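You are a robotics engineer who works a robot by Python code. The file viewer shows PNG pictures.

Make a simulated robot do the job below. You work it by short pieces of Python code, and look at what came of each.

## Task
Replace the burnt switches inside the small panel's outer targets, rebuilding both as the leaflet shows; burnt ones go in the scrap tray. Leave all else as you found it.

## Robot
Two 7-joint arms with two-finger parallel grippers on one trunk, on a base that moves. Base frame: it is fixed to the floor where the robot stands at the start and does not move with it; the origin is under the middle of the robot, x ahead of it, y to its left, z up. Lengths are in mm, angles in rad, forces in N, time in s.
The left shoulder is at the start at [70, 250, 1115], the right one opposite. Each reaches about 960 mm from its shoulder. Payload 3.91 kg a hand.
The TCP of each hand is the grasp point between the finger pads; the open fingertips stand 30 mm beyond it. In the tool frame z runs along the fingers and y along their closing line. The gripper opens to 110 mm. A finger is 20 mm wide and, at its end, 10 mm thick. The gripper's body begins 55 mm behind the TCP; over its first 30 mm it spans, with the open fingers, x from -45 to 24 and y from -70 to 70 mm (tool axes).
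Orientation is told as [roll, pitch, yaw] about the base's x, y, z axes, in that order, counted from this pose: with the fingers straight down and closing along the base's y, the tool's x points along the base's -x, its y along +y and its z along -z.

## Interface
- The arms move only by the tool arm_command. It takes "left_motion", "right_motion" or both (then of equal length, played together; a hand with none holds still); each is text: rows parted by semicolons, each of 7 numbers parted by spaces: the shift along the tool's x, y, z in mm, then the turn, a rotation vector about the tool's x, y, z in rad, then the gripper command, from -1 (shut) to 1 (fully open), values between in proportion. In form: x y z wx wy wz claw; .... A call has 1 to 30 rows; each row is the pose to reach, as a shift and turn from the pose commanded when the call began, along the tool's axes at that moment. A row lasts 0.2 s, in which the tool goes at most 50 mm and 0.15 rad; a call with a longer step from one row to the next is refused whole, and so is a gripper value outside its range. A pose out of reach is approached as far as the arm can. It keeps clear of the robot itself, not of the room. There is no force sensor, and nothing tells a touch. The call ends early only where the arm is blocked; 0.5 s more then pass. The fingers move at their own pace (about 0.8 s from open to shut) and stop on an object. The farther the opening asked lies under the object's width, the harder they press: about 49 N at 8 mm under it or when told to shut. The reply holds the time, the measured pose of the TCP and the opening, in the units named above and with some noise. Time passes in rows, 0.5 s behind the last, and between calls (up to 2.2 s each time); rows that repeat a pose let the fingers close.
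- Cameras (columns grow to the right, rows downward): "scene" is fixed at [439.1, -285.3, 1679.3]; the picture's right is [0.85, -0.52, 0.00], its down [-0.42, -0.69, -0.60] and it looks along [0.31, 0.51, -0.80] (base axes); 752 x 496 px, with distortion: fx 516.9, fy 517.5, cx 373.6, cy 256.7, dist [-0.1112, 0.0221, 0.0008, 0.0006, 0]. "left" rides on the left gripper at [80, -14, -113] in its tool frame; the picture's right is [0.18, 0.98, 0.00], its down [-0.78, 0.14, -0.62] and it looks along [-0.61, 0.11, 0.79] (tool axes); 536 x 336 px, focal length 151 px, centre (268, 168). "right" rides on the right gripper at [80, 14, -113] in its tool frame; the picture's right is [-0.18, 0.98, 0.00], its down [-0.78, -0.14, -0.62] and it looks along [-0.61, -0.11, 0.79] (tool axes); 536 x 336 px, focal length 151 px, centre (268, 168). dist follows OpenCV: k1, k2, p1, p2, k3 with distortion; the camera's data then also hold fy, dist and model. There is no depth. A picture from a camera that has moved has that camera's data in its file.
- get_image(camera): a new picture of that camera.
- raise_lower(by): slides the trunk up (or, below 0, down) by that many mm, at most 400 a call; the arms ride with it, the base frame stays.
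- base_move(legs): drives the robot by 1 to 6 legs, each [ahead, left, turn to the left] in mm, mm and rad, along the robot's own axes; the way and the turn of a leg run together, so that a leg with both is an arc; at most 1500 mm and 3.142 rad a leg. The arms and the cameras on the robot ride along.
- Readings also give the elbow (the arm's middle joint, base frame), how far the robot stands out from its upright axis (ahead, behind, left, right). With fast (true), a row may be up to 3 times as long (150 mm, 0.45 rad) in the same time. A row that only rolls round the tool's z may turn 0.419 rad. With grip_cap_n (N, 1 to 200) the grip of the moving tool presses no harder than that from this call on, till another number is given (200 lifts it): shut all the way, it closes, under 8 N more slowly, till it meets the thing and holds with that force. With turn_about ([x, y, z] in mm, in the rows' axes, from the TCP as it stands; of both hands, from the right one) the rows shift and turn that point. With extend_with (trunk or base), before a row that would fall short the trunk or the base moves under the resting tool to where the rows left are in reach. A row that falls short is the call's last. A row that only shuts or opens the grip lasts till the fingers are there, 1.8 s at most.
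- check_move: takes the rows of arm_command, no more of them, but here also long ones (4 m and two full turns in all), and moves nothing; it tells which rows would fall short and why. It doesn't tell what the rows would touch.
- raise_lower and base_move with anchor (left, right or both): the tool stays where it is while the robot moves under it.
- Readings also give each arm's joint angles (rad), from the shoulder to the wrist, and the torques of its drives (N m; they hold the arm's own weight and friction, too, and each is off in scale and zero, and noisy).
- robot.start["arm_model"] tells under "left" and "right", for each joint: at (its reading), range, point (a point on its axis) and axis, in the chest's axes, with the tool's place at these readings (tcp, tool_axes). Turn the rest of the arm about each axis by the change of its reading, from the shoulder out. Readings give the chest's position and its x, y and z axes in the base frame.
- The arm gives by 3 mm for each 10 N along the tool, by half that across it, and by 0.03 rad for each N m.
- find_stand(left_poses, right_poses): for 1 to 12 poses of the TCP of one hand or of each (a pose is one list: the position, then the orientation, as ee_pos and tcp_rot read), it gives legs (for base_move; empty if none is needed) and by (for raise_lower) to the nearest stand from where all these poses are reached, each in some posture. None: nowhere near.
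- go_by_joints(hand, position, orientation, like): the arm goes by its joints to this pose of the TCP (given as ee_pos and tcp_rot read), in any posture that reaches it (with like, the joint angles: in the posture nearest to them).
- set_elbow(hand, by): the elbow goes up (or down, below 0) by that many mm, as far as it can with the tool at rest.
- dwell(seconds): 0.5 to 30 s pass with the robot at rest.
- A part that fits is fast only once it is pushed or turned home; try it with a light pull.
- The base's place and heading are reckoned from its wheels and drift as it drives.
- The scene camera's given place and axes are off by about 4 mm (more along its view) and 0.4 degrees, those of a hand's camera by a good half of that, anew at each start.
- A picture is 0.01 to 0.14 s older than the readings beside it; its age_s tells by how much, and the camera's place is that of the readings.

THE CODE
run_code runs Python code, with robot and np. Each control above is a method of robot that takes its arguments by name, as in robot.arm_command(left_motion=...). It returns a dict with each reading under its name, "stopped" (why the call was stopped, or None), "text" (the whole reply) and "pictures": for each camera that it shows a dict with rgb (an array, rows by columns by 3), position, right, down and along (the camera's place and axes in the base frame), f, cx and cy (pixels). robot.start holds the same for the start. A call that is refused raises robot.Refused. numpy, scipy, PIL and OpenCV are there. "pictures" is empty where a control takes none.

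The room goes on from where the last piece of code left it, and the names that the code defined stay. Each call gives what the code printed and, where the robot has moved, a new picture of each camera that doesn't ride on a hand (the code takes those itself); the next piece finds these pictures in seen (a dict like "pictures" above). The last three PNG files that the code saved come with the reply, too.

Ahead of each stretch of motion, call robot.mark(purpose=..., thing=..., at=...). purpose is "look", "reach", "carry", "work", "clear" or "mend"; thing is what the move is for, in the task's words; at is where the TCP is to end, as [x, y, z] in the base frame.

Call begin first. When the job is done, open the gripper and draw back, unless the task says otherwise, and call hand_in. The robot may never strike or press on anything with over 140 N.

Request:
begin()

```text
The code runs in /workdir/runs/start0.
time_s: 0.0
left_ee_pos: [438.8, 559.9, 1040.6]
left_tcp_rot: [-0.001, 0.002, 0.0]
left_finger_gap: 109.8
left_joint angles: [0.141, 1.658, 0.103, 1.864, 1.726, -1.777, 0.307]
left_joint torques: [10.08, 28.79, 8.04, -1.07, -0.06, 0.08, -0.01]
left_elbow: [85.5, 647.3, 1153.8]
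right_ee_pos: [423.2, 30.5, 1074.3]
right_tcp_rot: [-0.001, 0.004, 0.0]
right_finger_gap: 110.2
right_joint angles: [1.585, 0.204, -1.169, 1.932, -1.408, 1.943, -1.381]
right_joint torques: [23.12, 0.96, 3.95, -1.73, -0.24, -0.24, 0.01]
right_elbow: [463.1, -311.6, 1130.0]
trunk travel left (down, up): [-550.0, 390.0]
robot x, y, heading: [2.1, 2.7, -0.003]
stands out: [533.0, 290.0, 719.0, 383.0]
chest position: [3.8, 3.0, 1115.5]
chest axes: [[1.0, 0.0, -0.0031], [0.0, 1.0, -0.002], [0.0031, 0.002, 1.0]]
at 0 s; pictures: scene
```

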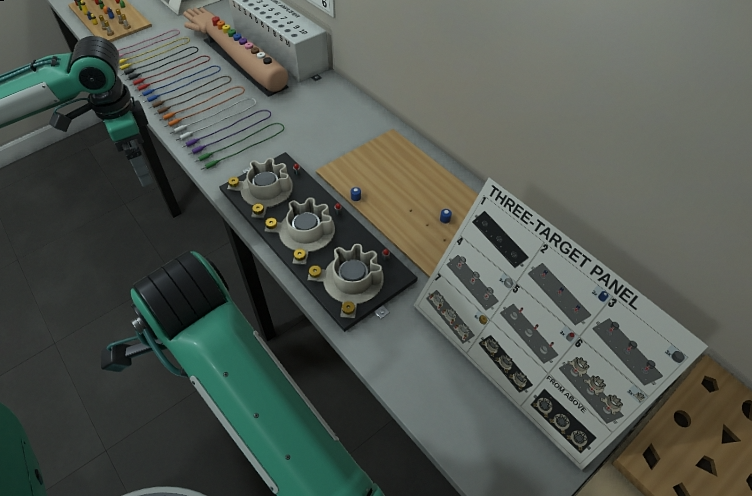

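```python
import numpy as np, cv2
from PIL import Image
print(robot.start.keys())
for k,v in robot.start.items():
    if k not in('pictures',): print(k, v)
p=robot.start['pictures']['scene']
print({k:v for k,v in p.items() if k!='rgb'})
def save(rgb,name,s=1,box=None):
    im=Image.fromarray(np.asarray(rgb).astype(np.uint8))
    if box: im=im.crop(box)
    im=im.resize((int(im.width*s),int(im.height*s)),Image.BICUBIC)
    im.save(name)
save(p['rgb'],'leaf.png',4,(400,165,720,480))
for c in ['left','right']:
    r=robot.get_image(camera=c)
    print(r['pictures'].keys(), {k:v for k,v in r['pictures'][c].items() if k!='rgb'})
    save(r['pictures'][c]['rgb'],c+'.png',2)
```

```text
dict_keys(['stopped', 'text', 'time_s', 'left_ee_pos', 'left_tcp_rot', 'left_finger_gap', 'left_joint angles', 'left_joint torques', 'left_elbow', 'right_ee_pos', 'right_tcp_rot', 'right_finger_gap', 'right_joint angles', 'right_joint torques', 'right_elbow', 'trunk travel left (down, up)', 'robot x, y, heading', 'stands out', 'chest position', 'chest axes', 'pictures', 'arm_model'])
stopped None
text time_s: 0.0
left_ee_pos: [438.8, 559.9, 1040.6]
left_tcp_rot: [-0.001, 0.002, 0.0]
left_finger_gap: 109.8
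left_joint angles: [0.141, 1.658, 0.103, 1.864, 1.726, -1.777, 0.307]
left_joint torques: [10.08, 28.79, 8.04, -1.07, -0.06, 0.08, -0.01]
left_elbow: [85.5, 647.3, 1153.8]
right_ee_pos: [423.2, 30.5, 1074.3]
right_tcp_rot: [-0.001, 0.004, 0.0]
right_finger_gap: 110.2
right_joint angles: [1.585, 0.204, -1.169, 1.932, -1.408, 1.943, -1.381]
right_joint torques: [23.12, 0.96, 3.95, -1.73, -0.24, -0.24, 0.01]
right_elbow: [463.1, -311.6, 1130.0]
trunk travel left (down, up): [-550.0, 390.0]
robot x, y, heading: [2.1, 2.7, -0.003]
stands out: [533.0, 290.0, 719.0, 383.0]
chest position: [3.8, 3.0, 1115.5]
chest axes: [[1.0, 0.0, -0.0031], [0.0, 1.0, -0.002], [0.0031, 0.002, 1.0]]
time_s 0.0
left_ee_pos [438.8, 559.9, 1040.6]
left_tcp_rot [-0.001, 0.002, 0.0]
left_finger_gap 109.8
left_joint angles [0.141, 1.658, 0.103, 1.864, 1.726, -1.777, 0.307]
left_joint torques [10.08, 28.79, 8.04, -1.07, -0.06, 0.08, -0.01]
left_elbow [85.5, 647.3, 1153.8]
right_ee_pos [423.2, 30.5, 1074.3]
right_tcp_rot [-0.001, 0.004, 0.0]
right_finger_gap 110.2
right_joint angles [1.585, 0.204, -1.169, 1.932, -1.408, 1.943, -1.381]
right_joint torques [23.12, 0.96, 3.95, -1.73, -0.24, -0.24, 0.01]
right_elbow [463.1, -311.6, 1130.0]
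trunk travel left (down, up) [-550.0, 390.0]
robot x, y, heading [2.1, 2.7, -0.003]
stands out [533.0, 290.0, 719.0, 383.0]
chest position [3.8, 3.0, 1115.5]
chest axes [[1.0, 0.0, -0.0031], [0.0, 1.0, -0.002], [0.0031, 0.002, 1.0]]
arm_model {'left': {'at': [0.1412, 1.65789, 0.10332, 1.86384, 1.72526, -1.77709, 0.30735], 'range': [[-1.15192, 2.96706], [-0.40143, 2.56563], [-2.56563, 2.56563], [0.03491, 2.51327], [-2.86234, 2.86234], [-2.00713, 2.00713], [-3.00197, 3.00197]], 'point': [[66.5, 172.2, 0.9], [66.5, 247.8, 1.0], [65.0, 367.3, 11.6], [80.9, 646.0, 41.2], [196.6, 629.9, 69.0], [431.1, 555.2, 121.5], [431.4, 555.4, 66.5]], 'axis': [[0.0, -1.0, -0.002], [0.9896, -0.0003, 0.1437], [0.0125, -0.996, -0.0881], [0.2445, 0.0885, -0.9656], [-0.9319, 0.2967, -0.2087], [-0.3025, -0.9531, -0.0046], [-0.0052, -0.0032, 1.0]], 'slides': [False, False, False, False, False, False, False], 'tcp': [432.1, 555.8, -68.5], 'tool_axes': [[-1.0, -0.0001, -0.0052], [-0.0001, 1.0, 0.0032], [0.0052, 0.0032, -1.0]]}, 'right': {'at': [1.58563, 0.20351, -1.16902, 1.93208, -1.40866, 1.94185, -1.38003], 'range': [[-1.15192, 2.96706], [-0.40143, 2.56563], [-2.56563, 2.56563], [0.03491, 2.51327], [-2.86234, 2.86234], [-2.00713, 2.00713], [-3.00197, 3.00197]], 'point': [[66.5, -176.6, 0.2], [66.5, -252.2, 0.0], [184.0, -276.5, 2.1], [461.8, -315.1, 14.8], [460.2, -204.3, 61.1], [415.3, 25.7, 152.8], [415.6, 25.8, 97.8]], 'axis': [[0.0, -1.0, -0.002], [0.0179, 0.002, -0.9998], [0.9792, -0.2022, 0.0171], [-0.0955, -0.3849, 0.918], [-0.1787, 0.9139, 0.3645], [-0.9818, -0.1897, -0.0057], [0.0053, 0.0031, -1.0]], 'slides': [False, False, False, False, False, False, False], 'tcp': [416.3, 26.2, -37.2], 'tool_axes': [[-1.0, 0.0, -0.0053], [0.0, 1.0, 0.0031], [0.0053, 0.0031, -1.0]]}}
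{'position': array([ 439.1, -285.3, 1679.3]), 'right': array([ 0.8542, -0.5199,  0.    ]), 'down': array([-0.417 , -0.6852, -0.5972]), 'along': array([ 0.3105,  0.5101, -0.8021]), 'f': 516.9, 'cx': 373.6, 'cy': 256.7, 'fy': 517.5, 'dist': array([-0.1112,  0.0221,  0.0008,  0.0006,  0.    ]), 'model': 'radial', 'age_s': 0.108}
dict_keys(['left']) {'position': array([ 357.9,  546.3, 1154. ]), 'right': array([-1.782e-01,  9.840e-01, -7.000e-04]), 'down': array([0.7773, 0.1412, 0.6131]), 'along': array([ 0.6034,  0.1087, -0.79  ]), 'f': 151.2, 'cx': 268.0, 'cy': 168.0, 'age_s': 0.022}
dict_keys(['right']) {'position': array([ 343.7,   44.2, 1187.9]), 'right': array([ 1.794e-01,  9.838e-01, -4.000e-04]), 'down': array([ 0.7762, -0.1412,  0.6145]), 'along': array([ 0.6045, -0.1106, -0.7889]), 'f': 151.2, 'cx': 268.0, 'cy': 168.0, 'age_s': 0.035}
at 0 s; pictures: leaf.png, left.png, right.png
```

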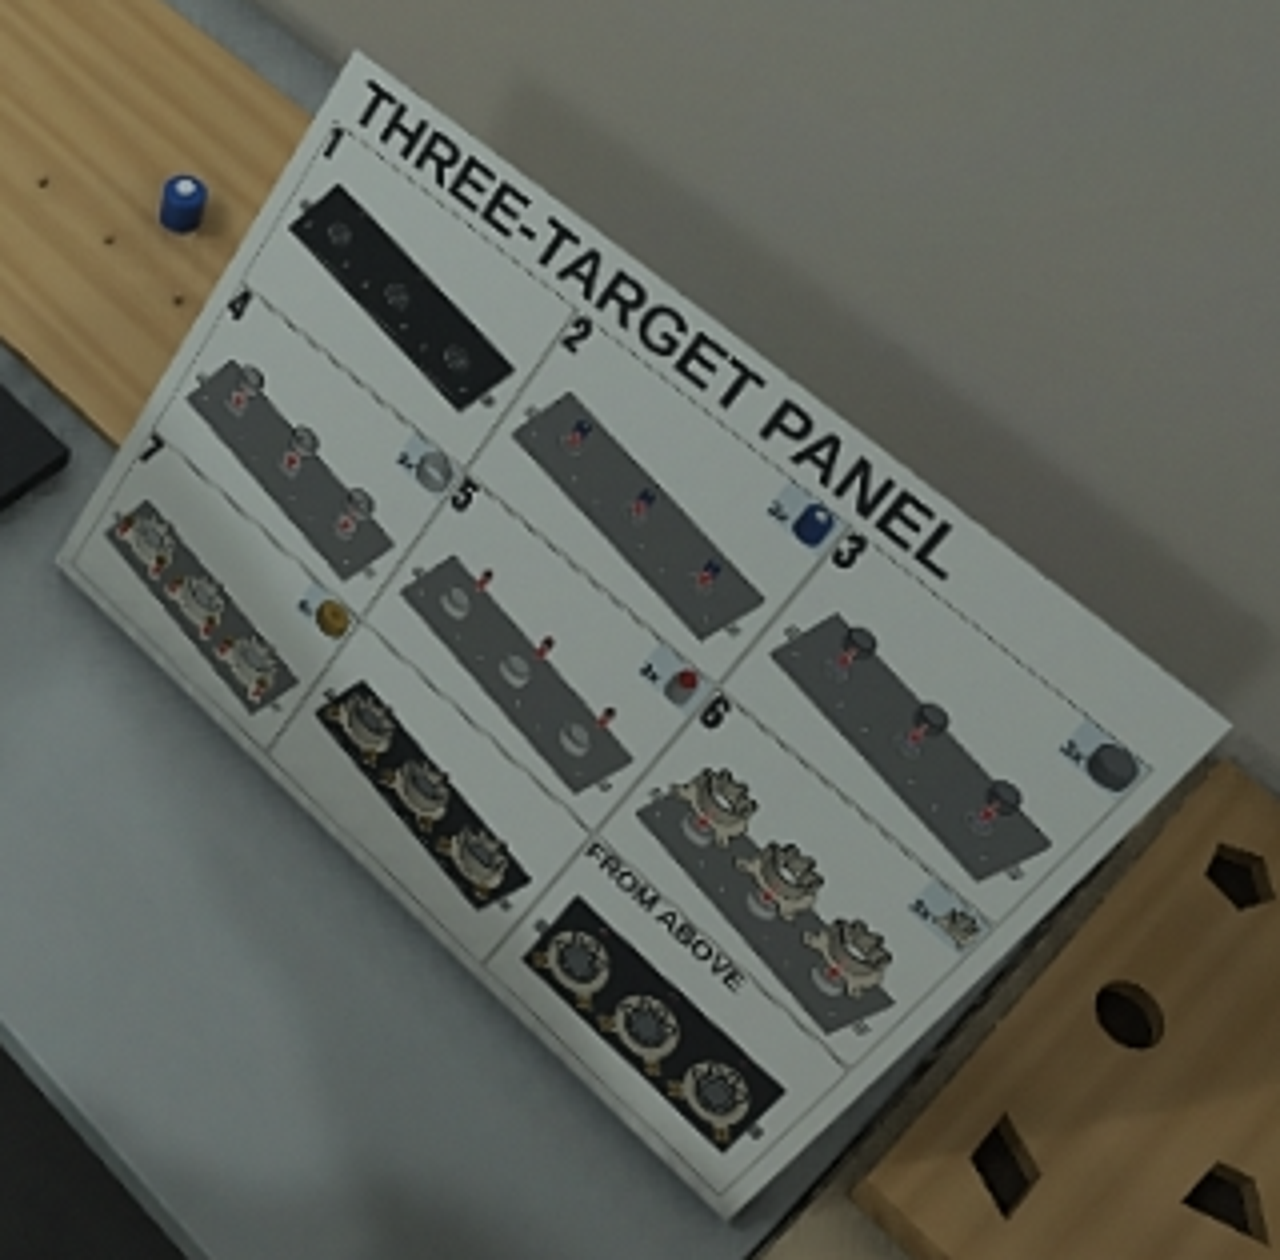

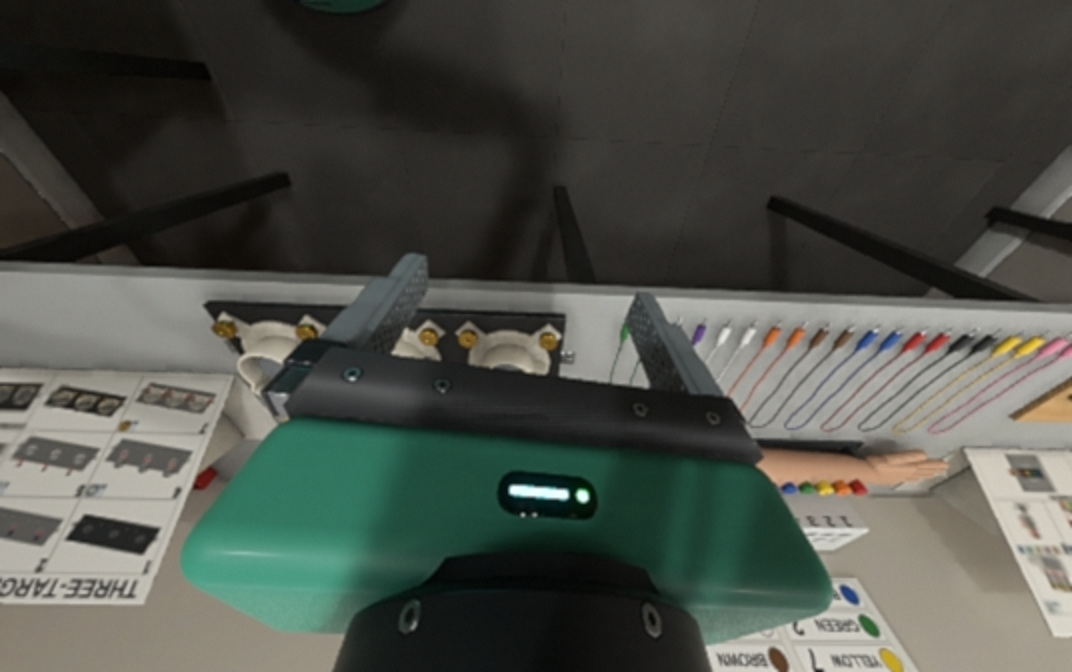

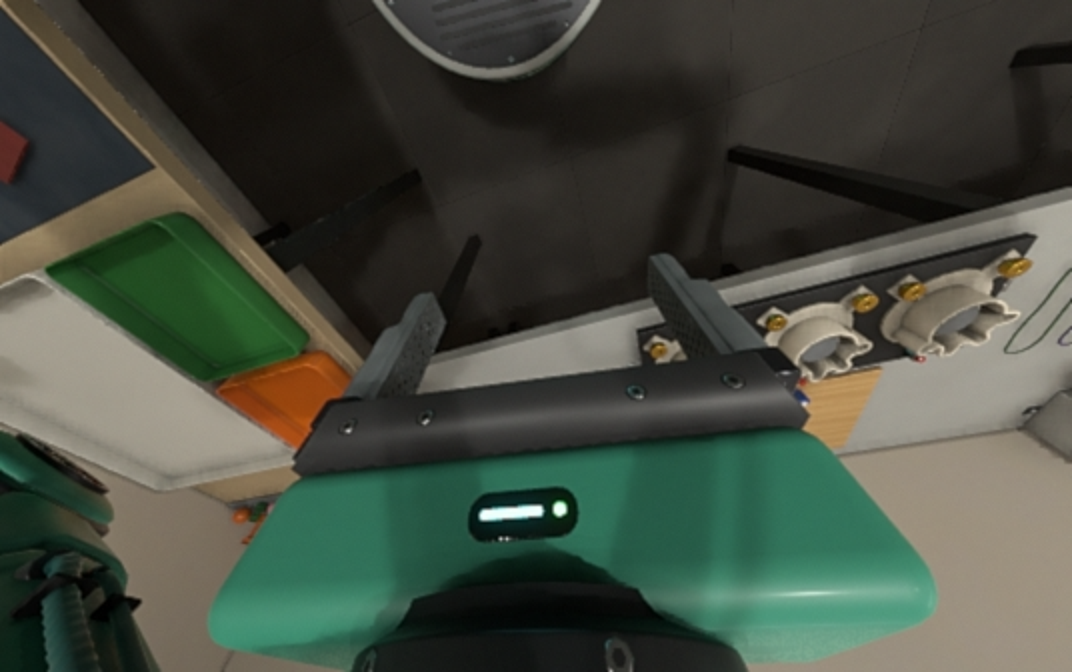

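```python
ims=[robot.get_image(camera='scene')['pictures']['scene']['rgb'].astype(float) for i in range(12)]
S0=np.mean(ims,0)
save(S0,'panel.png',5,(205,115,480,345))
# leaflet rectified
src=np.float32([[489,177],[708,346],[583,469],[414,307]])
dst=np.float32([[0,0],[1400,0],[1400,1000],[0,1000]])
H=cv2.getPerspectiveTransform(src,dst)
w=cv2.warpPerspective(S0.astype(np.float32),H,(1400,1000),flags=cv2.INTER_CUBIC)
save(np.clip(w*1.6,0,255),'leaf.png',1)
save(S0,'sc.png',2)
```

```text
at 0 s; pictures: panel.png, leaf.png, sc.png
```

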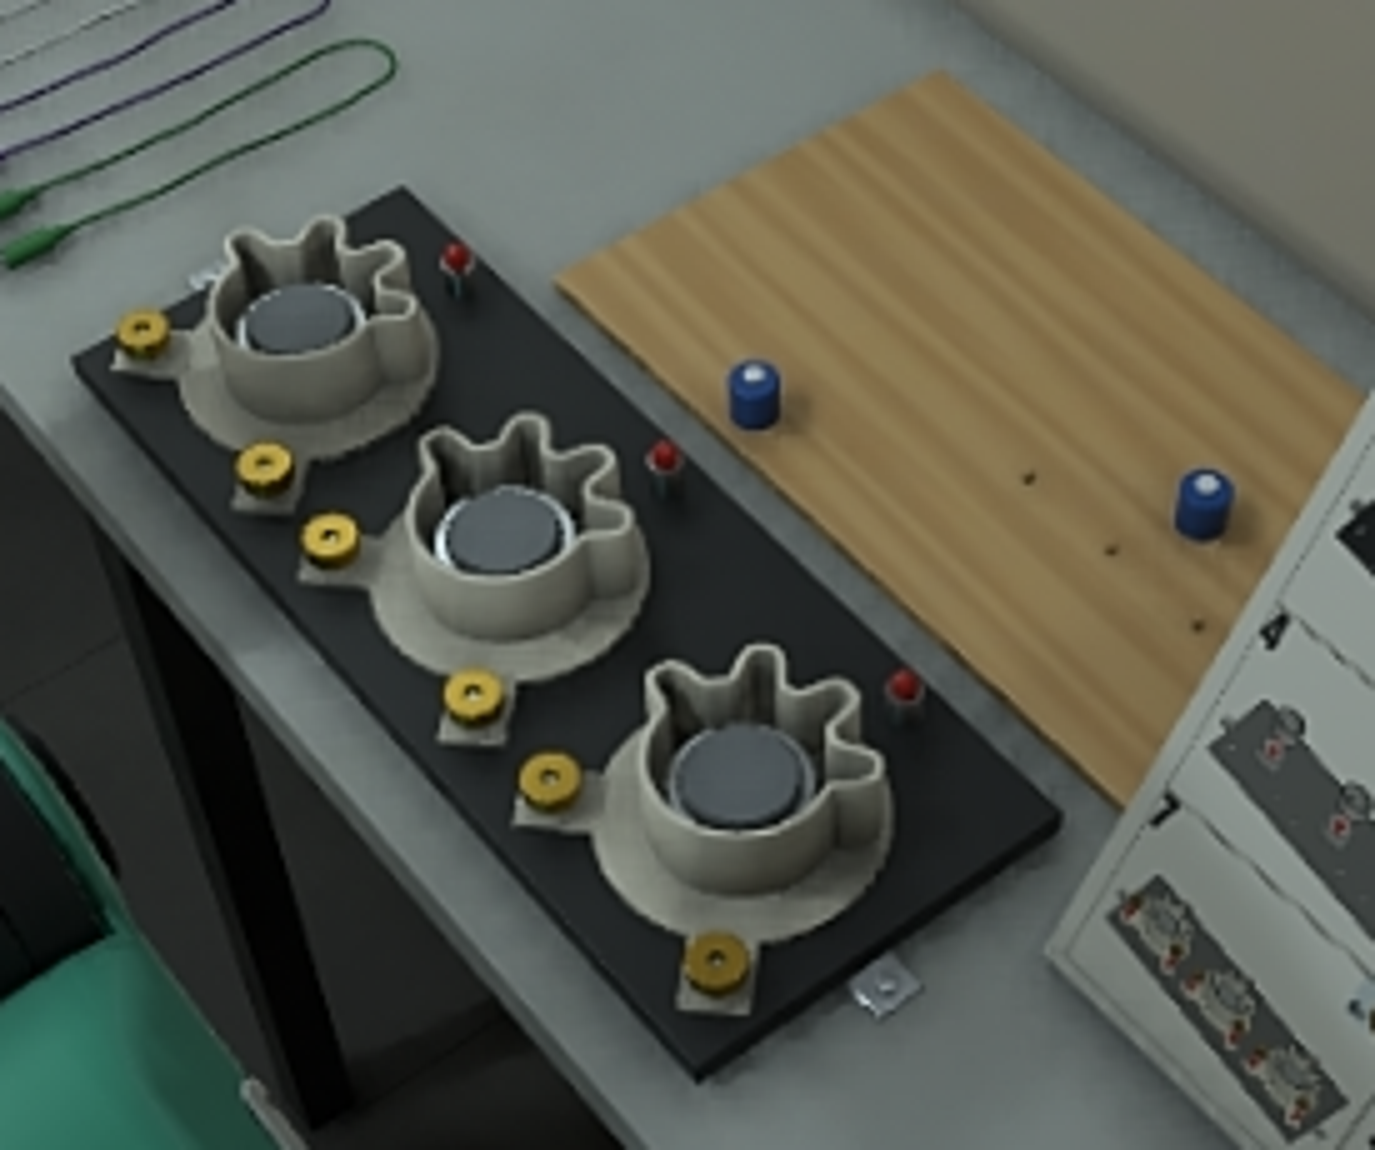

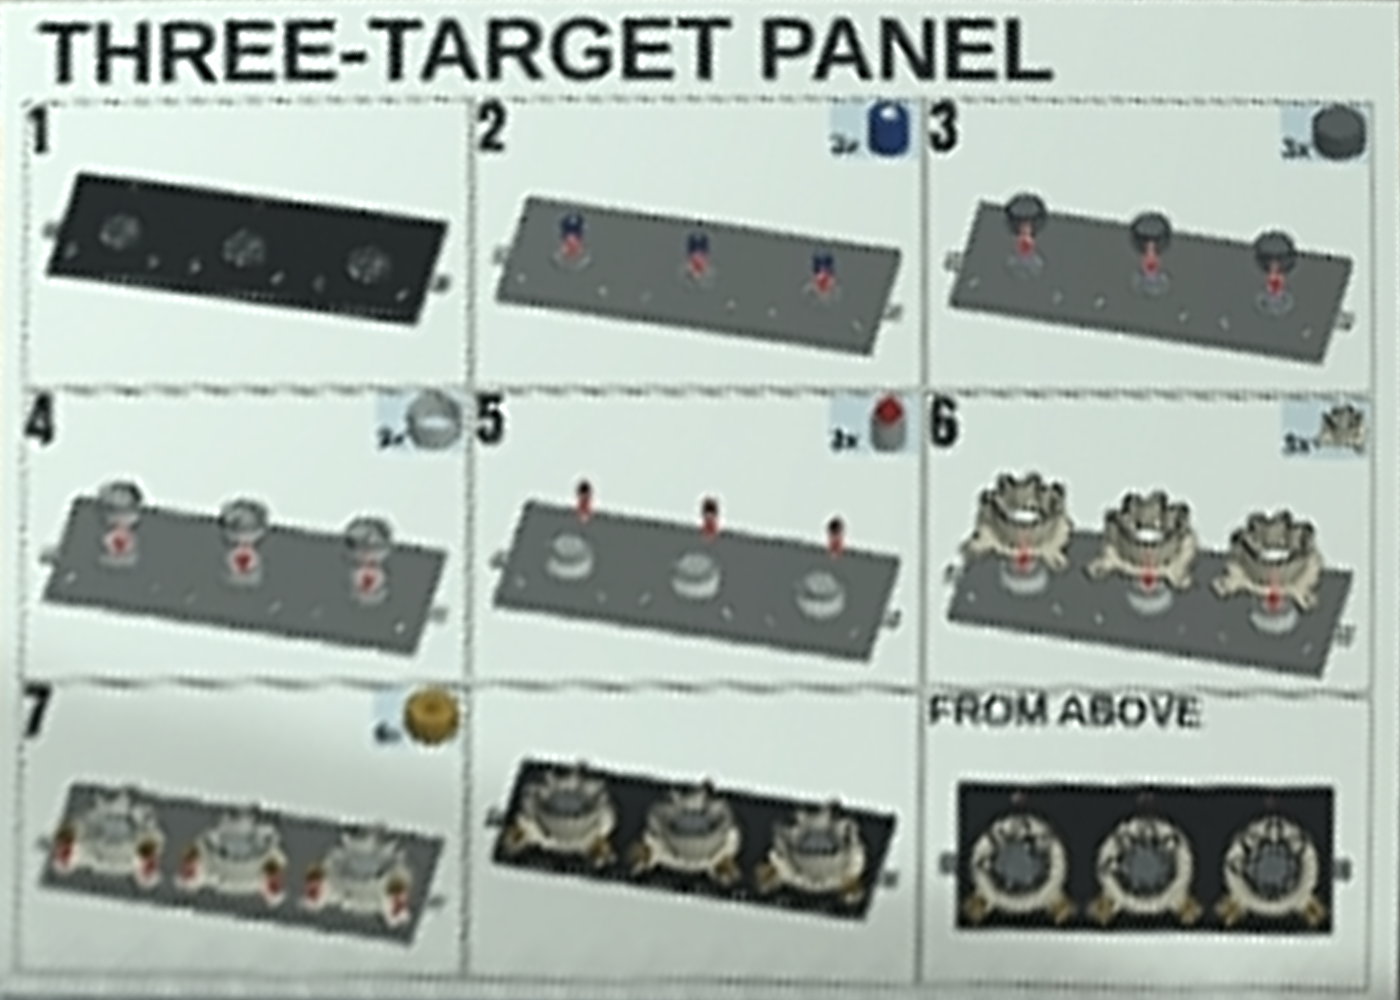

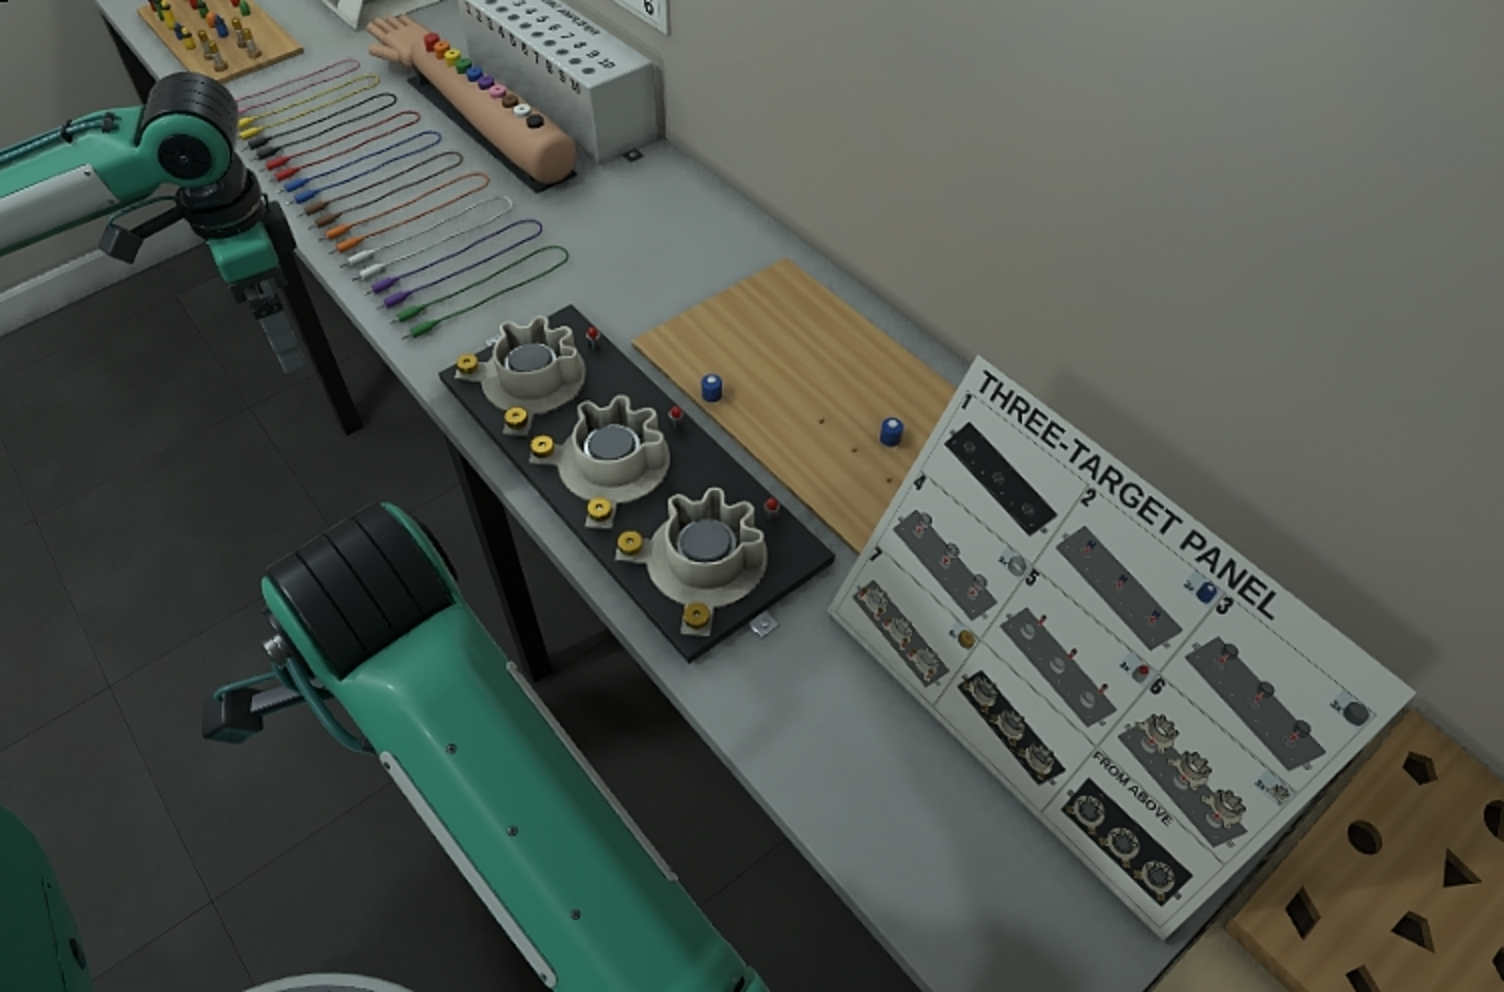

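```python
def grab(c,n=6):
    ps=[robot.get_image(camera=c)['pictures'][c] for i in range(n)]
    p=dict(ps[-1]); p['rgb']=np.mean([q['rgb'].astype(float) for q in ps],0)
    for k in ['position','right','down','along']:
        p[k]=np.mean([np.array(q[k],float) for q in ps],0)
    return p
def camR(p):
    R=np.array([p['right'],p['down'],p['along']],float)
    U,_,Vt=np.linalg.svd(R); return U@Vt
def camK(p):
    return np.array([[p['f'],0,p['cx']],[0,p.get('fy',p['f']),p['cy']],[0,0,1.]])
def proj(p,X):
    X=np.atleast_2d(np.array(X,float)); Xc=(X-np.array(p['position']))@camR(p).T
    d=np.array(p.get('dist',np.zeros(5)),float)
    uv,_=cv2.projectPoints(Xc,np.zeros(3),np.zeros(3),camK(p),d)
    return uv[:,0,:]
def ray(p,uv):
    d=np.array(p.get('dist',np.zeros(5)),float)
    n=cv2.undistortPointsIter(np.array(uv,float).reshape(-1,1,2),camK(p),d,None,None,(3,50,1e-10))[:,0,:]
    v=np.c_[n,np.ones(len(n))]@camR(p)
    return v/np.linalg.norm(v,axis=1,keepdims=True)
def onz(p,uv,z):
    v=ray(p,uv); o=np.array(p['position'],float)
    return o+v*((z-o[2])/v[:,2])[:,None]
def tri(obs):
    A=np.zeros((3,3));b=np.zeros(3)
    for p,uv in obs:
        v=ray(p,uv)[0];o=np.array(p['position'],float);M=np.eye(3)-np.outer(v,v);A+=M;b+=M@o
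    X=np.linalg.solve(A,b)
    return X,[np.round(proj(p,X)[0]-np.array(uv),2) for p,uv in obs]
from PIL import ImageDraw
def zoom(p,box,s,name,gain=1.0,grid=10,pts=None,rot=False):
    rgb=np.clip(np.asarray(p['rgb'])*gain,0,255).astype(np.uint8)
    im=Image.fromarray(rgb).crop(box); im=im.resize((im.width*s,im.height*s),Image.BICUBIC)
    d=ImageDraw.Draw(im)
    if grid:
        for u in range((box[0]//grid+1)*grid,box[2],grid):
            x=(u-box[0]+.5)*s; d.line([x,0,x,6],fill=(255,255,0)); d.text((x-8,8),str(u),fill=(255,255,0))
        for v in range((box[1]//grid+1)*grid,box[3],grid):
            y=(v-box[1]+.5)*s; d.line([0,y,6,y],fill=(255,255,0)); d.text((8,y-5),str(v),fill=(255,255,0))
    if pts is not None:
        for u,v in pts:
            x=(u-box[0]+.5)*s;y=(v-box[1]+.5)*s; d.ellipse([x-1.5,y-1.5,x+1.5,y+1.5],fill=(255,0,0))
    im.save(name)
PS=grab('scene',12);PL0=grab('left',10);PR0=grab('right',10)
zoom(PL0,(70,130,310,270),6,'left.png')
zoom(PR0,(300,90,536,230),6,'right.png')
zoom(PR0,(0,60,220,290),5,'right2.png')
```

```text
at 0 s; pictures: left.png, right.png, right2.png
```

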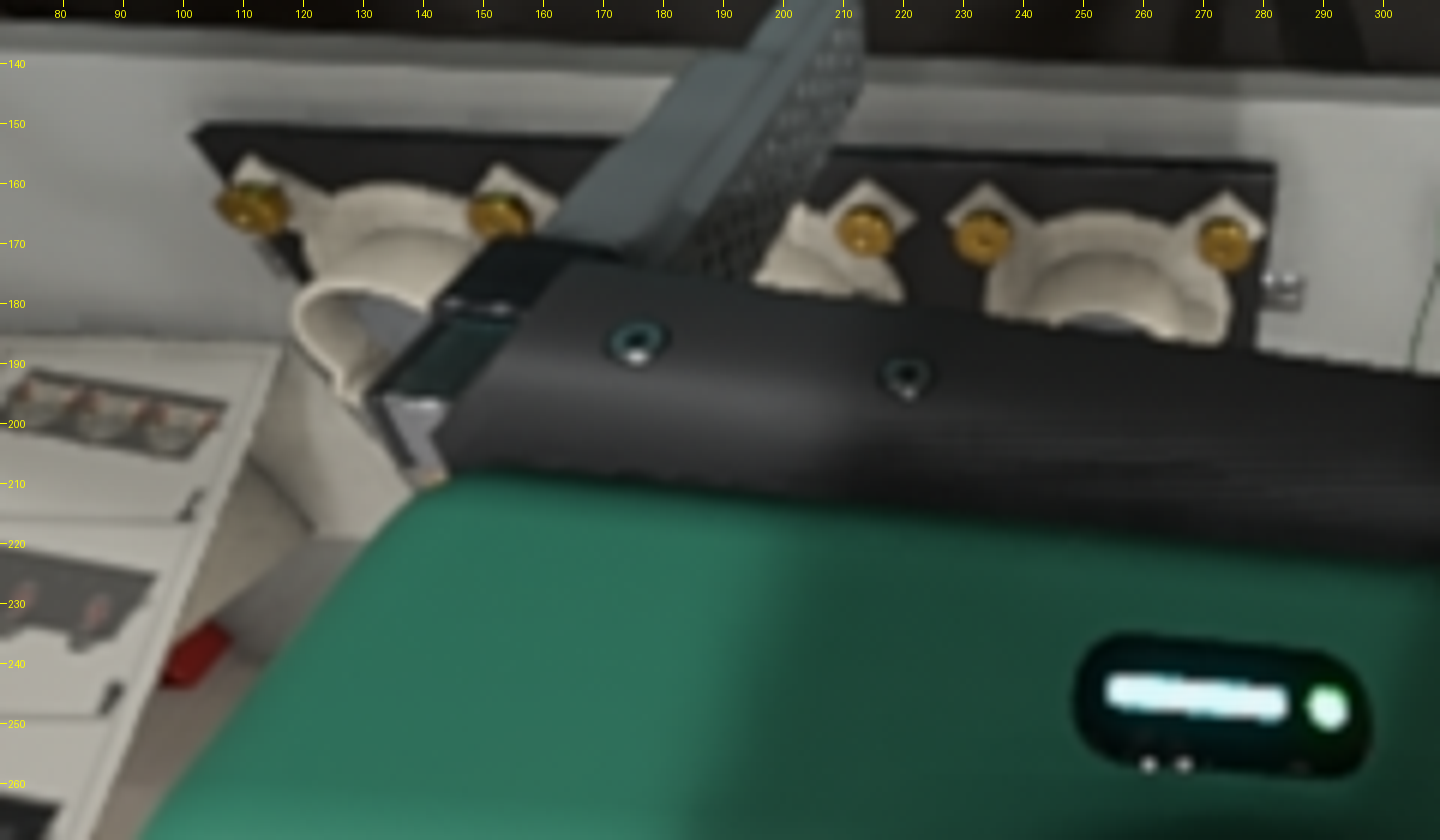

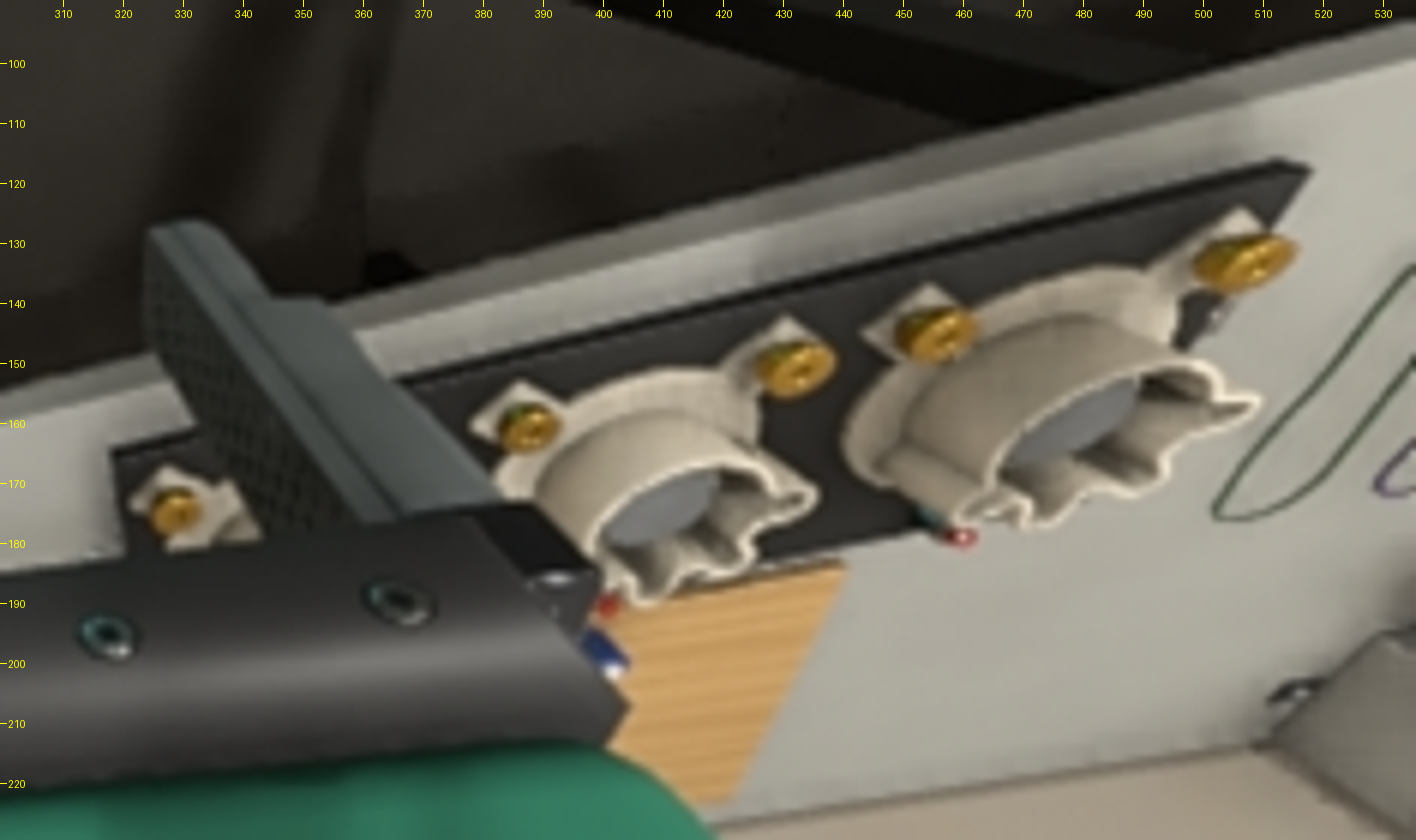

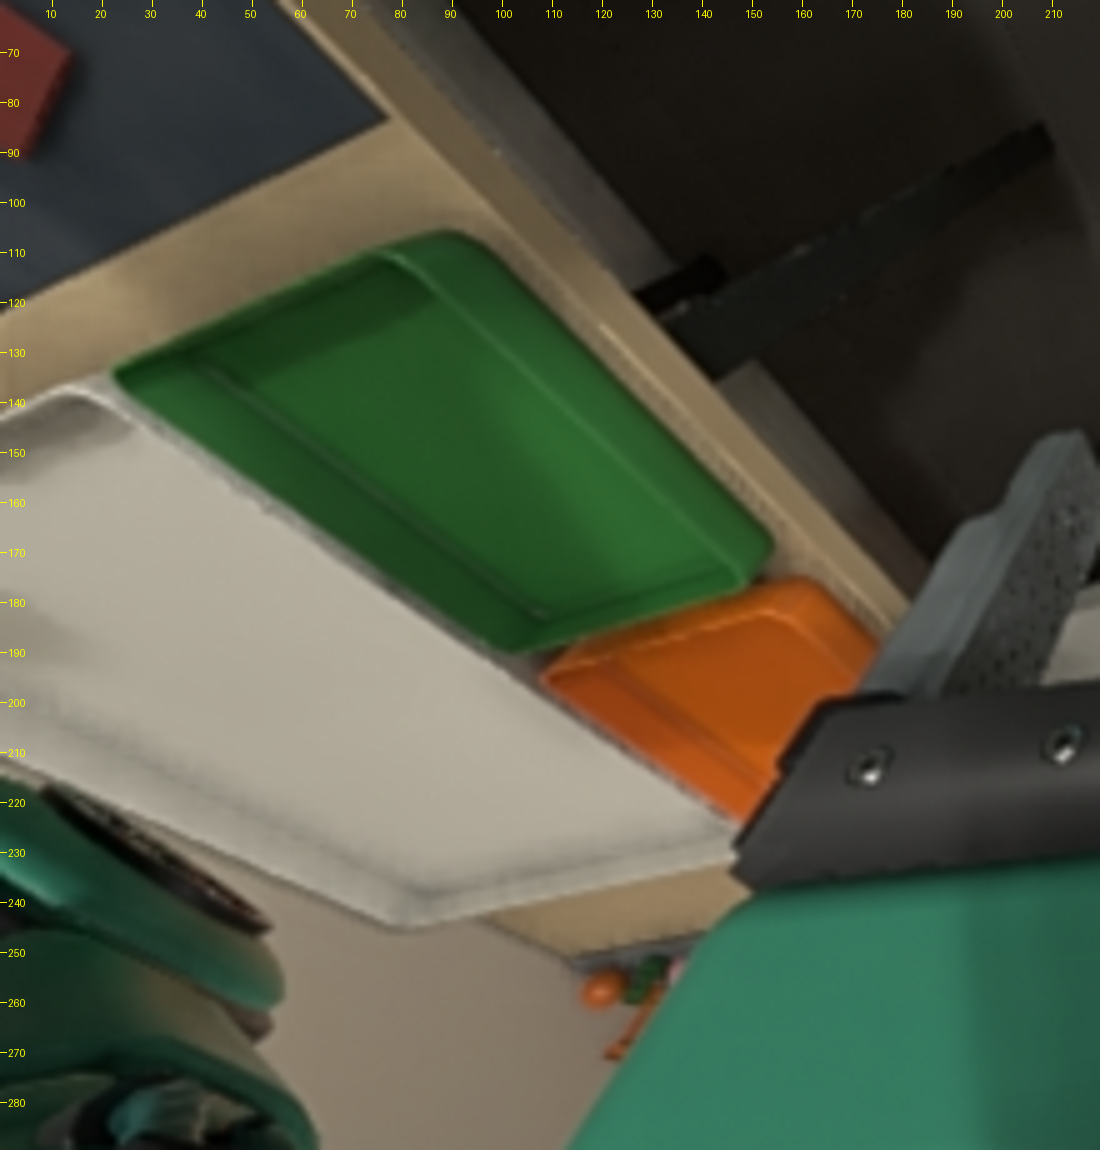

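```python
def s5(x,y): return (205+x/5-.5,115+y/5-.5)
nS=[s5(143,329),s5(265,462),s5(330,536),s5(474,692),s5(550,777),s5(717,959)]
nL=[(273.3,170.3),(233.3,169.5),(213.7,168.3),None,(152.5,165.7),(111.5,164.8)]
nR=[(507.5,133.3),(456,145.5),(432.7,151.3),(387.7,161),None,(328.8,175)]
for i in range(6):
    obs=[(PS,nS[i])]+([(PL0,nL[i])] if nL[i] else [])+([(PR0,nR[i])] if nR[i] else [])
    X,e=tri(obs);print(i,X.round(1),e)
zoom(PS,(210,140,330,240),11,'a.png',1.3)
zoom(PS,(295,225,425,335),11,'b.png',1.3)
```

```text
0 [606.  604.1 837.7] [array([ 2.01, -0.06]), array([-0.48,  0.35]), array([ 3.01, -2.07])]
1 [621.9 498.  837.6] [array([ 2.2 , -0.25]), array([-0.61,  0.14]), array([ 2.34, -1.83])]
2 [629.4 445.6 836.4] [array([ 2.19, -0.67]), array([-0.84,  0.49]), array([ 1.67, -2.28])]
3 [636.6 324.3 851.7] [array([0.55, 0.89]), array([0.97, 0.1 ])]
4 [649.2 287.1 833. ] [array([ 0.25, -0.41]), array([-0.13, -0.35])]
5 [668.3 176.5 833.4] [array([ 2.5 , -0.74]), array([-1.73,  0.39]), array([ 1.01, -1.93])]
at 0 s; pictures: a.png, b.png
```

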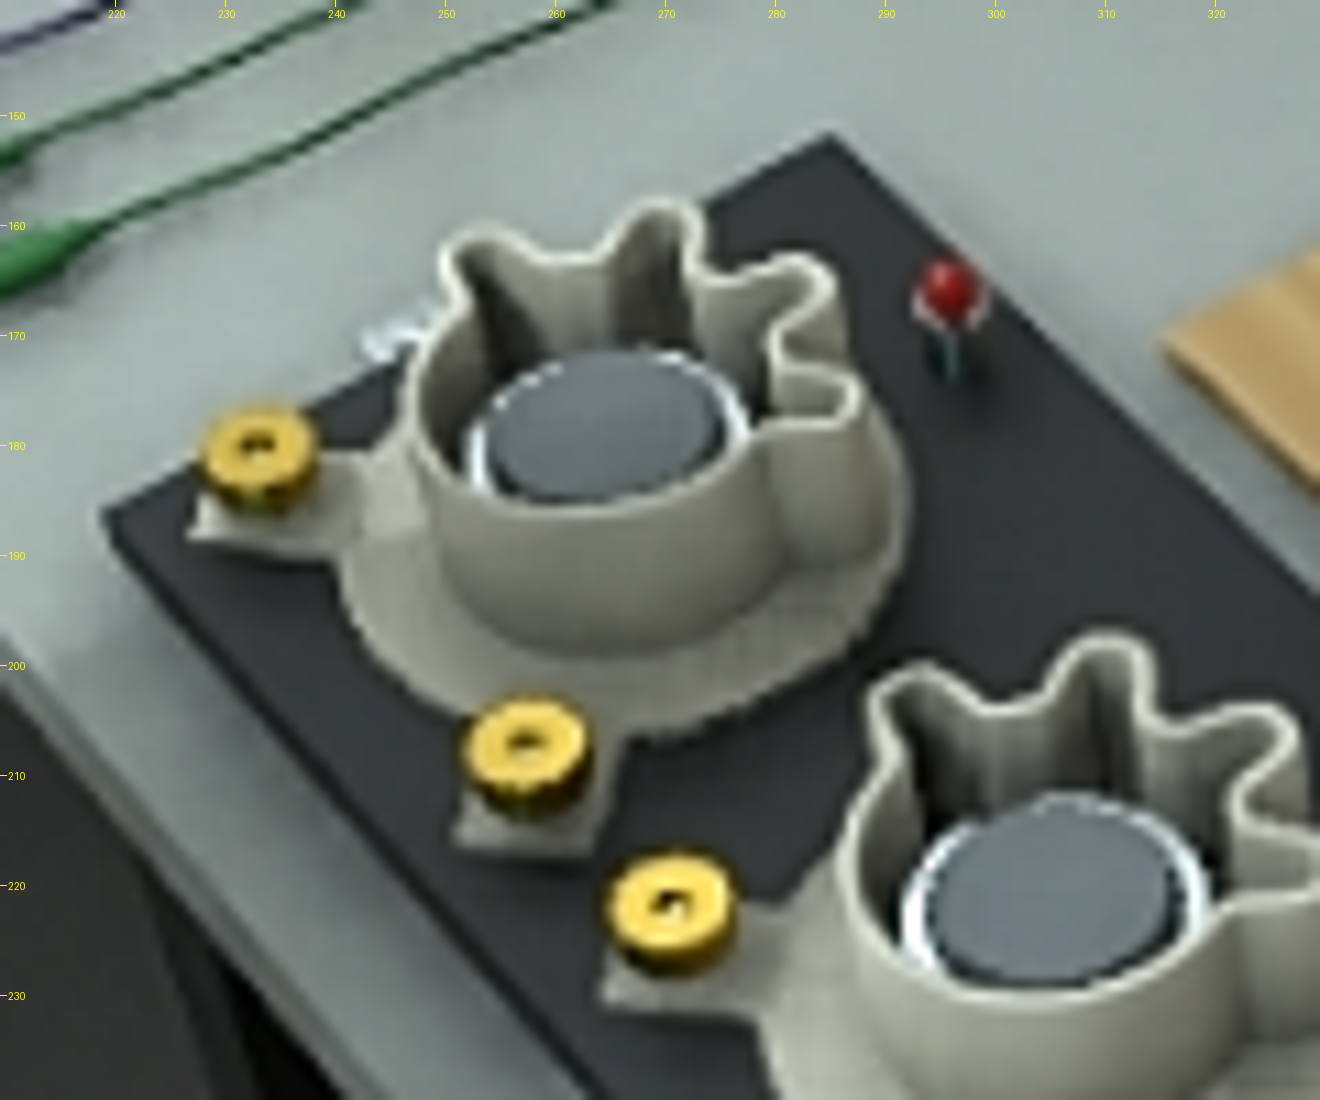

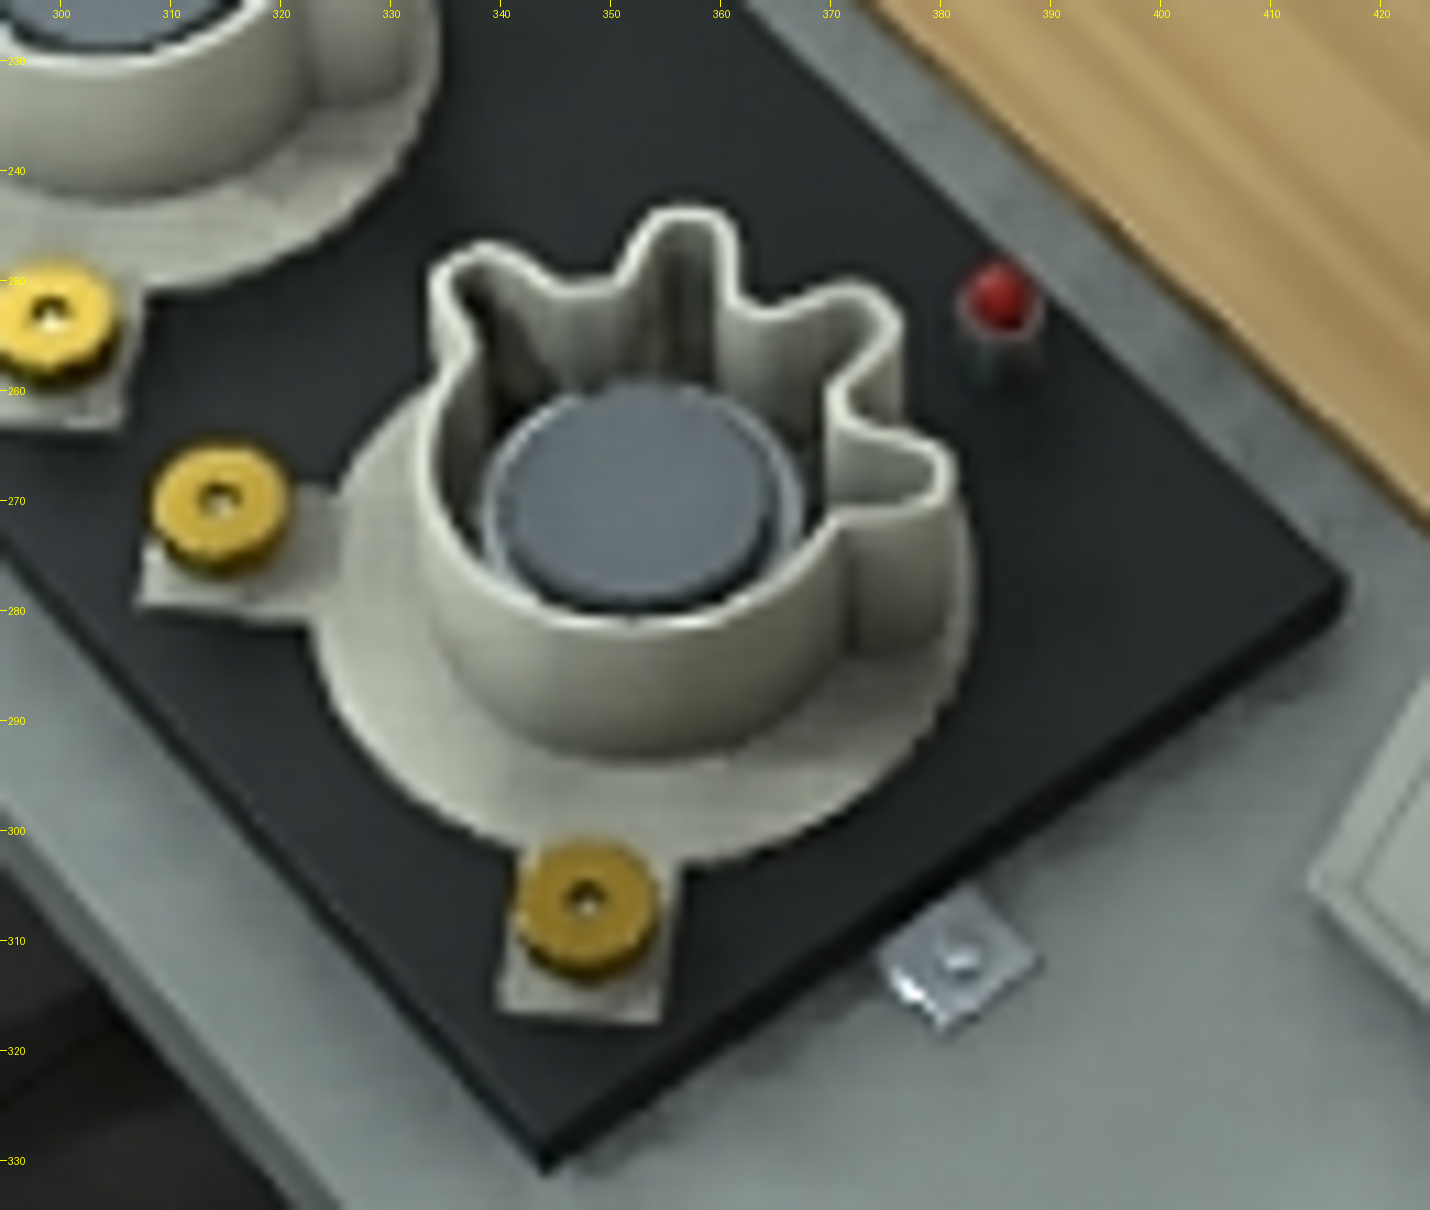

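```python
np.set_printoptions(suppress=True,precision=1,linewidth=160)
print('nuts',onz(PS,nS,835))
# panel corners
print(tri([(PS,(219,186.5)),(PL0,(282,158)),(PR0,(518,118))]))
print(tri([(PS,(344,329.5)),(PL0,(101.5,152)),(PR0,(318,165.5))]))
print('led',tri([(PS,(295.6,165.7)),(PR0,(459.5,179))]),tri([(PS,s5(664,455)),(PR0,(401,190.5))]))
print('sw',tri([(PS,s5(753,373)),(PR0,(402,201))]))
print('board corner',tri([(PS,(315.5,170.5)),(PR0,(440.5,184))]))
print('guard tooth',tri([(PS,(251,161.5)),(PR0,(509,157))]))
print('leaflet corner',tri([(PS,(414,305)),(PL0,(116,187.5))]))
print('leaflet top corner',tri([(PS,(489,177)),(PL0,(72,302))]))
print('panel',onz(PS,[(219,186.5),(285,151.5),(417,277),(344,329.5)],815))
print('board',onz(PS,[(315.5,170.5),s5(942,68),s5(1120,808)],812))
print('holes',onz(PS,[s5(1028,478),s5(1112,550),s5(1198,626)],812))
print('sw',onz(PS,[s5(753,373),s5(1206,483)],835))
print('table edge',onz(PS,[(200,190),(325,345),(455,490)],803))
print('wall',onz(PS,[(333,69),(480,190)],803))
print('leaflet',onz(PS,[(414,305),(583,469)],805))
for uv in [(102,238),(118,228),(112,220),(122,218),(110,207)]: print(uv,onz(PL0,[uv],805),onz(PL0,[uv],840))
print('trays',onz(PR0,[(88,106),(154,168),(102,190),(22,134),(160,175),(80,245)],830))
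zoom(PL0,(50,170,170,320),8,'a.png',1.3)
zoom(PS,(540,320,752,496),6,'b.png',1.5)
```

```text
nuts [[602.4 609.4 835. ]
 [618.  502.3 835. ]
 [624.9 447.6 835. ]
 [640.7 339.3 835. ]
 [647.8 285.1 835. ]
 [663.  176.7 835. ]]
(array([573.9, 620.9, 822.2]), [array([ 2.1, -0.7]), array([-0.7,  0.6]), array([ 3., -3.])])
(array([642.9, 148. , 813.6]), [array([ 2.6, -1.5]), array([-1.8, -0.5]), array([ 0.7, -1.5])])
led (array([740.9, 551.1, 855.5]), [array([1. , 0.9]), array([ 1.7, -0. ])]) (array([762.7, 395.4, 855.2]), [array([0.3, 0.3]), array([0.4, 0.1])])
sw (array([820.6, 418.7, 853.5]), [array([0.3, 0.4]), array([0.5, 0.1])])
board corner (array([781.6, 536.4, 832.5]), [array([0.6, 0.6]), array([1., 0.])])
guard tooth (array([652.8, 593.8, 878.5]), [array([1.3, 0.8]), array([ 2.6, -0.3])])
leaflet corner (array([784.4, 127.4, 808.6]), [array([ 0.5, -0.9]), array([-0.2, -0.6])])
leaflet top corner (array([ 934.9,  151.2, 1060.4]), [array([ 0.1, -0.4]), array([-0. , -0.3])])
panel [[570.  629.2 815. ]
 [754.9 656.4 815. ]
 [822.2 174.9 815. ]
 [636.7 147.1 815. ]]
board [[ 789.7  559.1  812. ]
 [1033.2  594.7  812. ]
 [ 844.8  166.1  812. ]]
holes [[912.6 335.  812. ]
 [920.7 280.7 812. ]
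 [927.9 226.4 812. ]]
sw [[829.2 436.1 835. ]
 [965.1 275.8 835. ]]
table edge [[ 528.4  655.5  803. ]
 [ 592.6  142.8  803. ]
 [ 646.9 -196.1  803. ]]
wall [[1035.4  926.   803. ]
 [1094.1  308.9  803. ]]
leaflet [[ 783.9  127.8  805. ]
 [ 846.4 -284.9  805. ]]
(102, 238) [[1158.2  -79.5  805. ]] [[1077.9  -16.8  840. ]]
(118, 228) [[1053.7   27.6  805. ]] [[983.9  79.7 840. ]]
(112, 220) [[994.2  28.6 805. ]] [[930.4  80.5 840. ]]
(122, 218) [[972.2  73.4 805. ]] [[910.6 120.9 840. ]]
(110, 207) [[905.4  58.  805. ]] [[850.5 106.9 840. ]]
trays [[  368.7  -376.8   830. ]
 [  556.7  -342.6   830. ]
 [  610.2  -575.9   830. ]
 [  397.1  -604.6   830. ]
 [  584.9  -341.8   830. ]
 [  928.4 -1014.1   830. ]]
at 0 s; pictures: a.png, b.png
```

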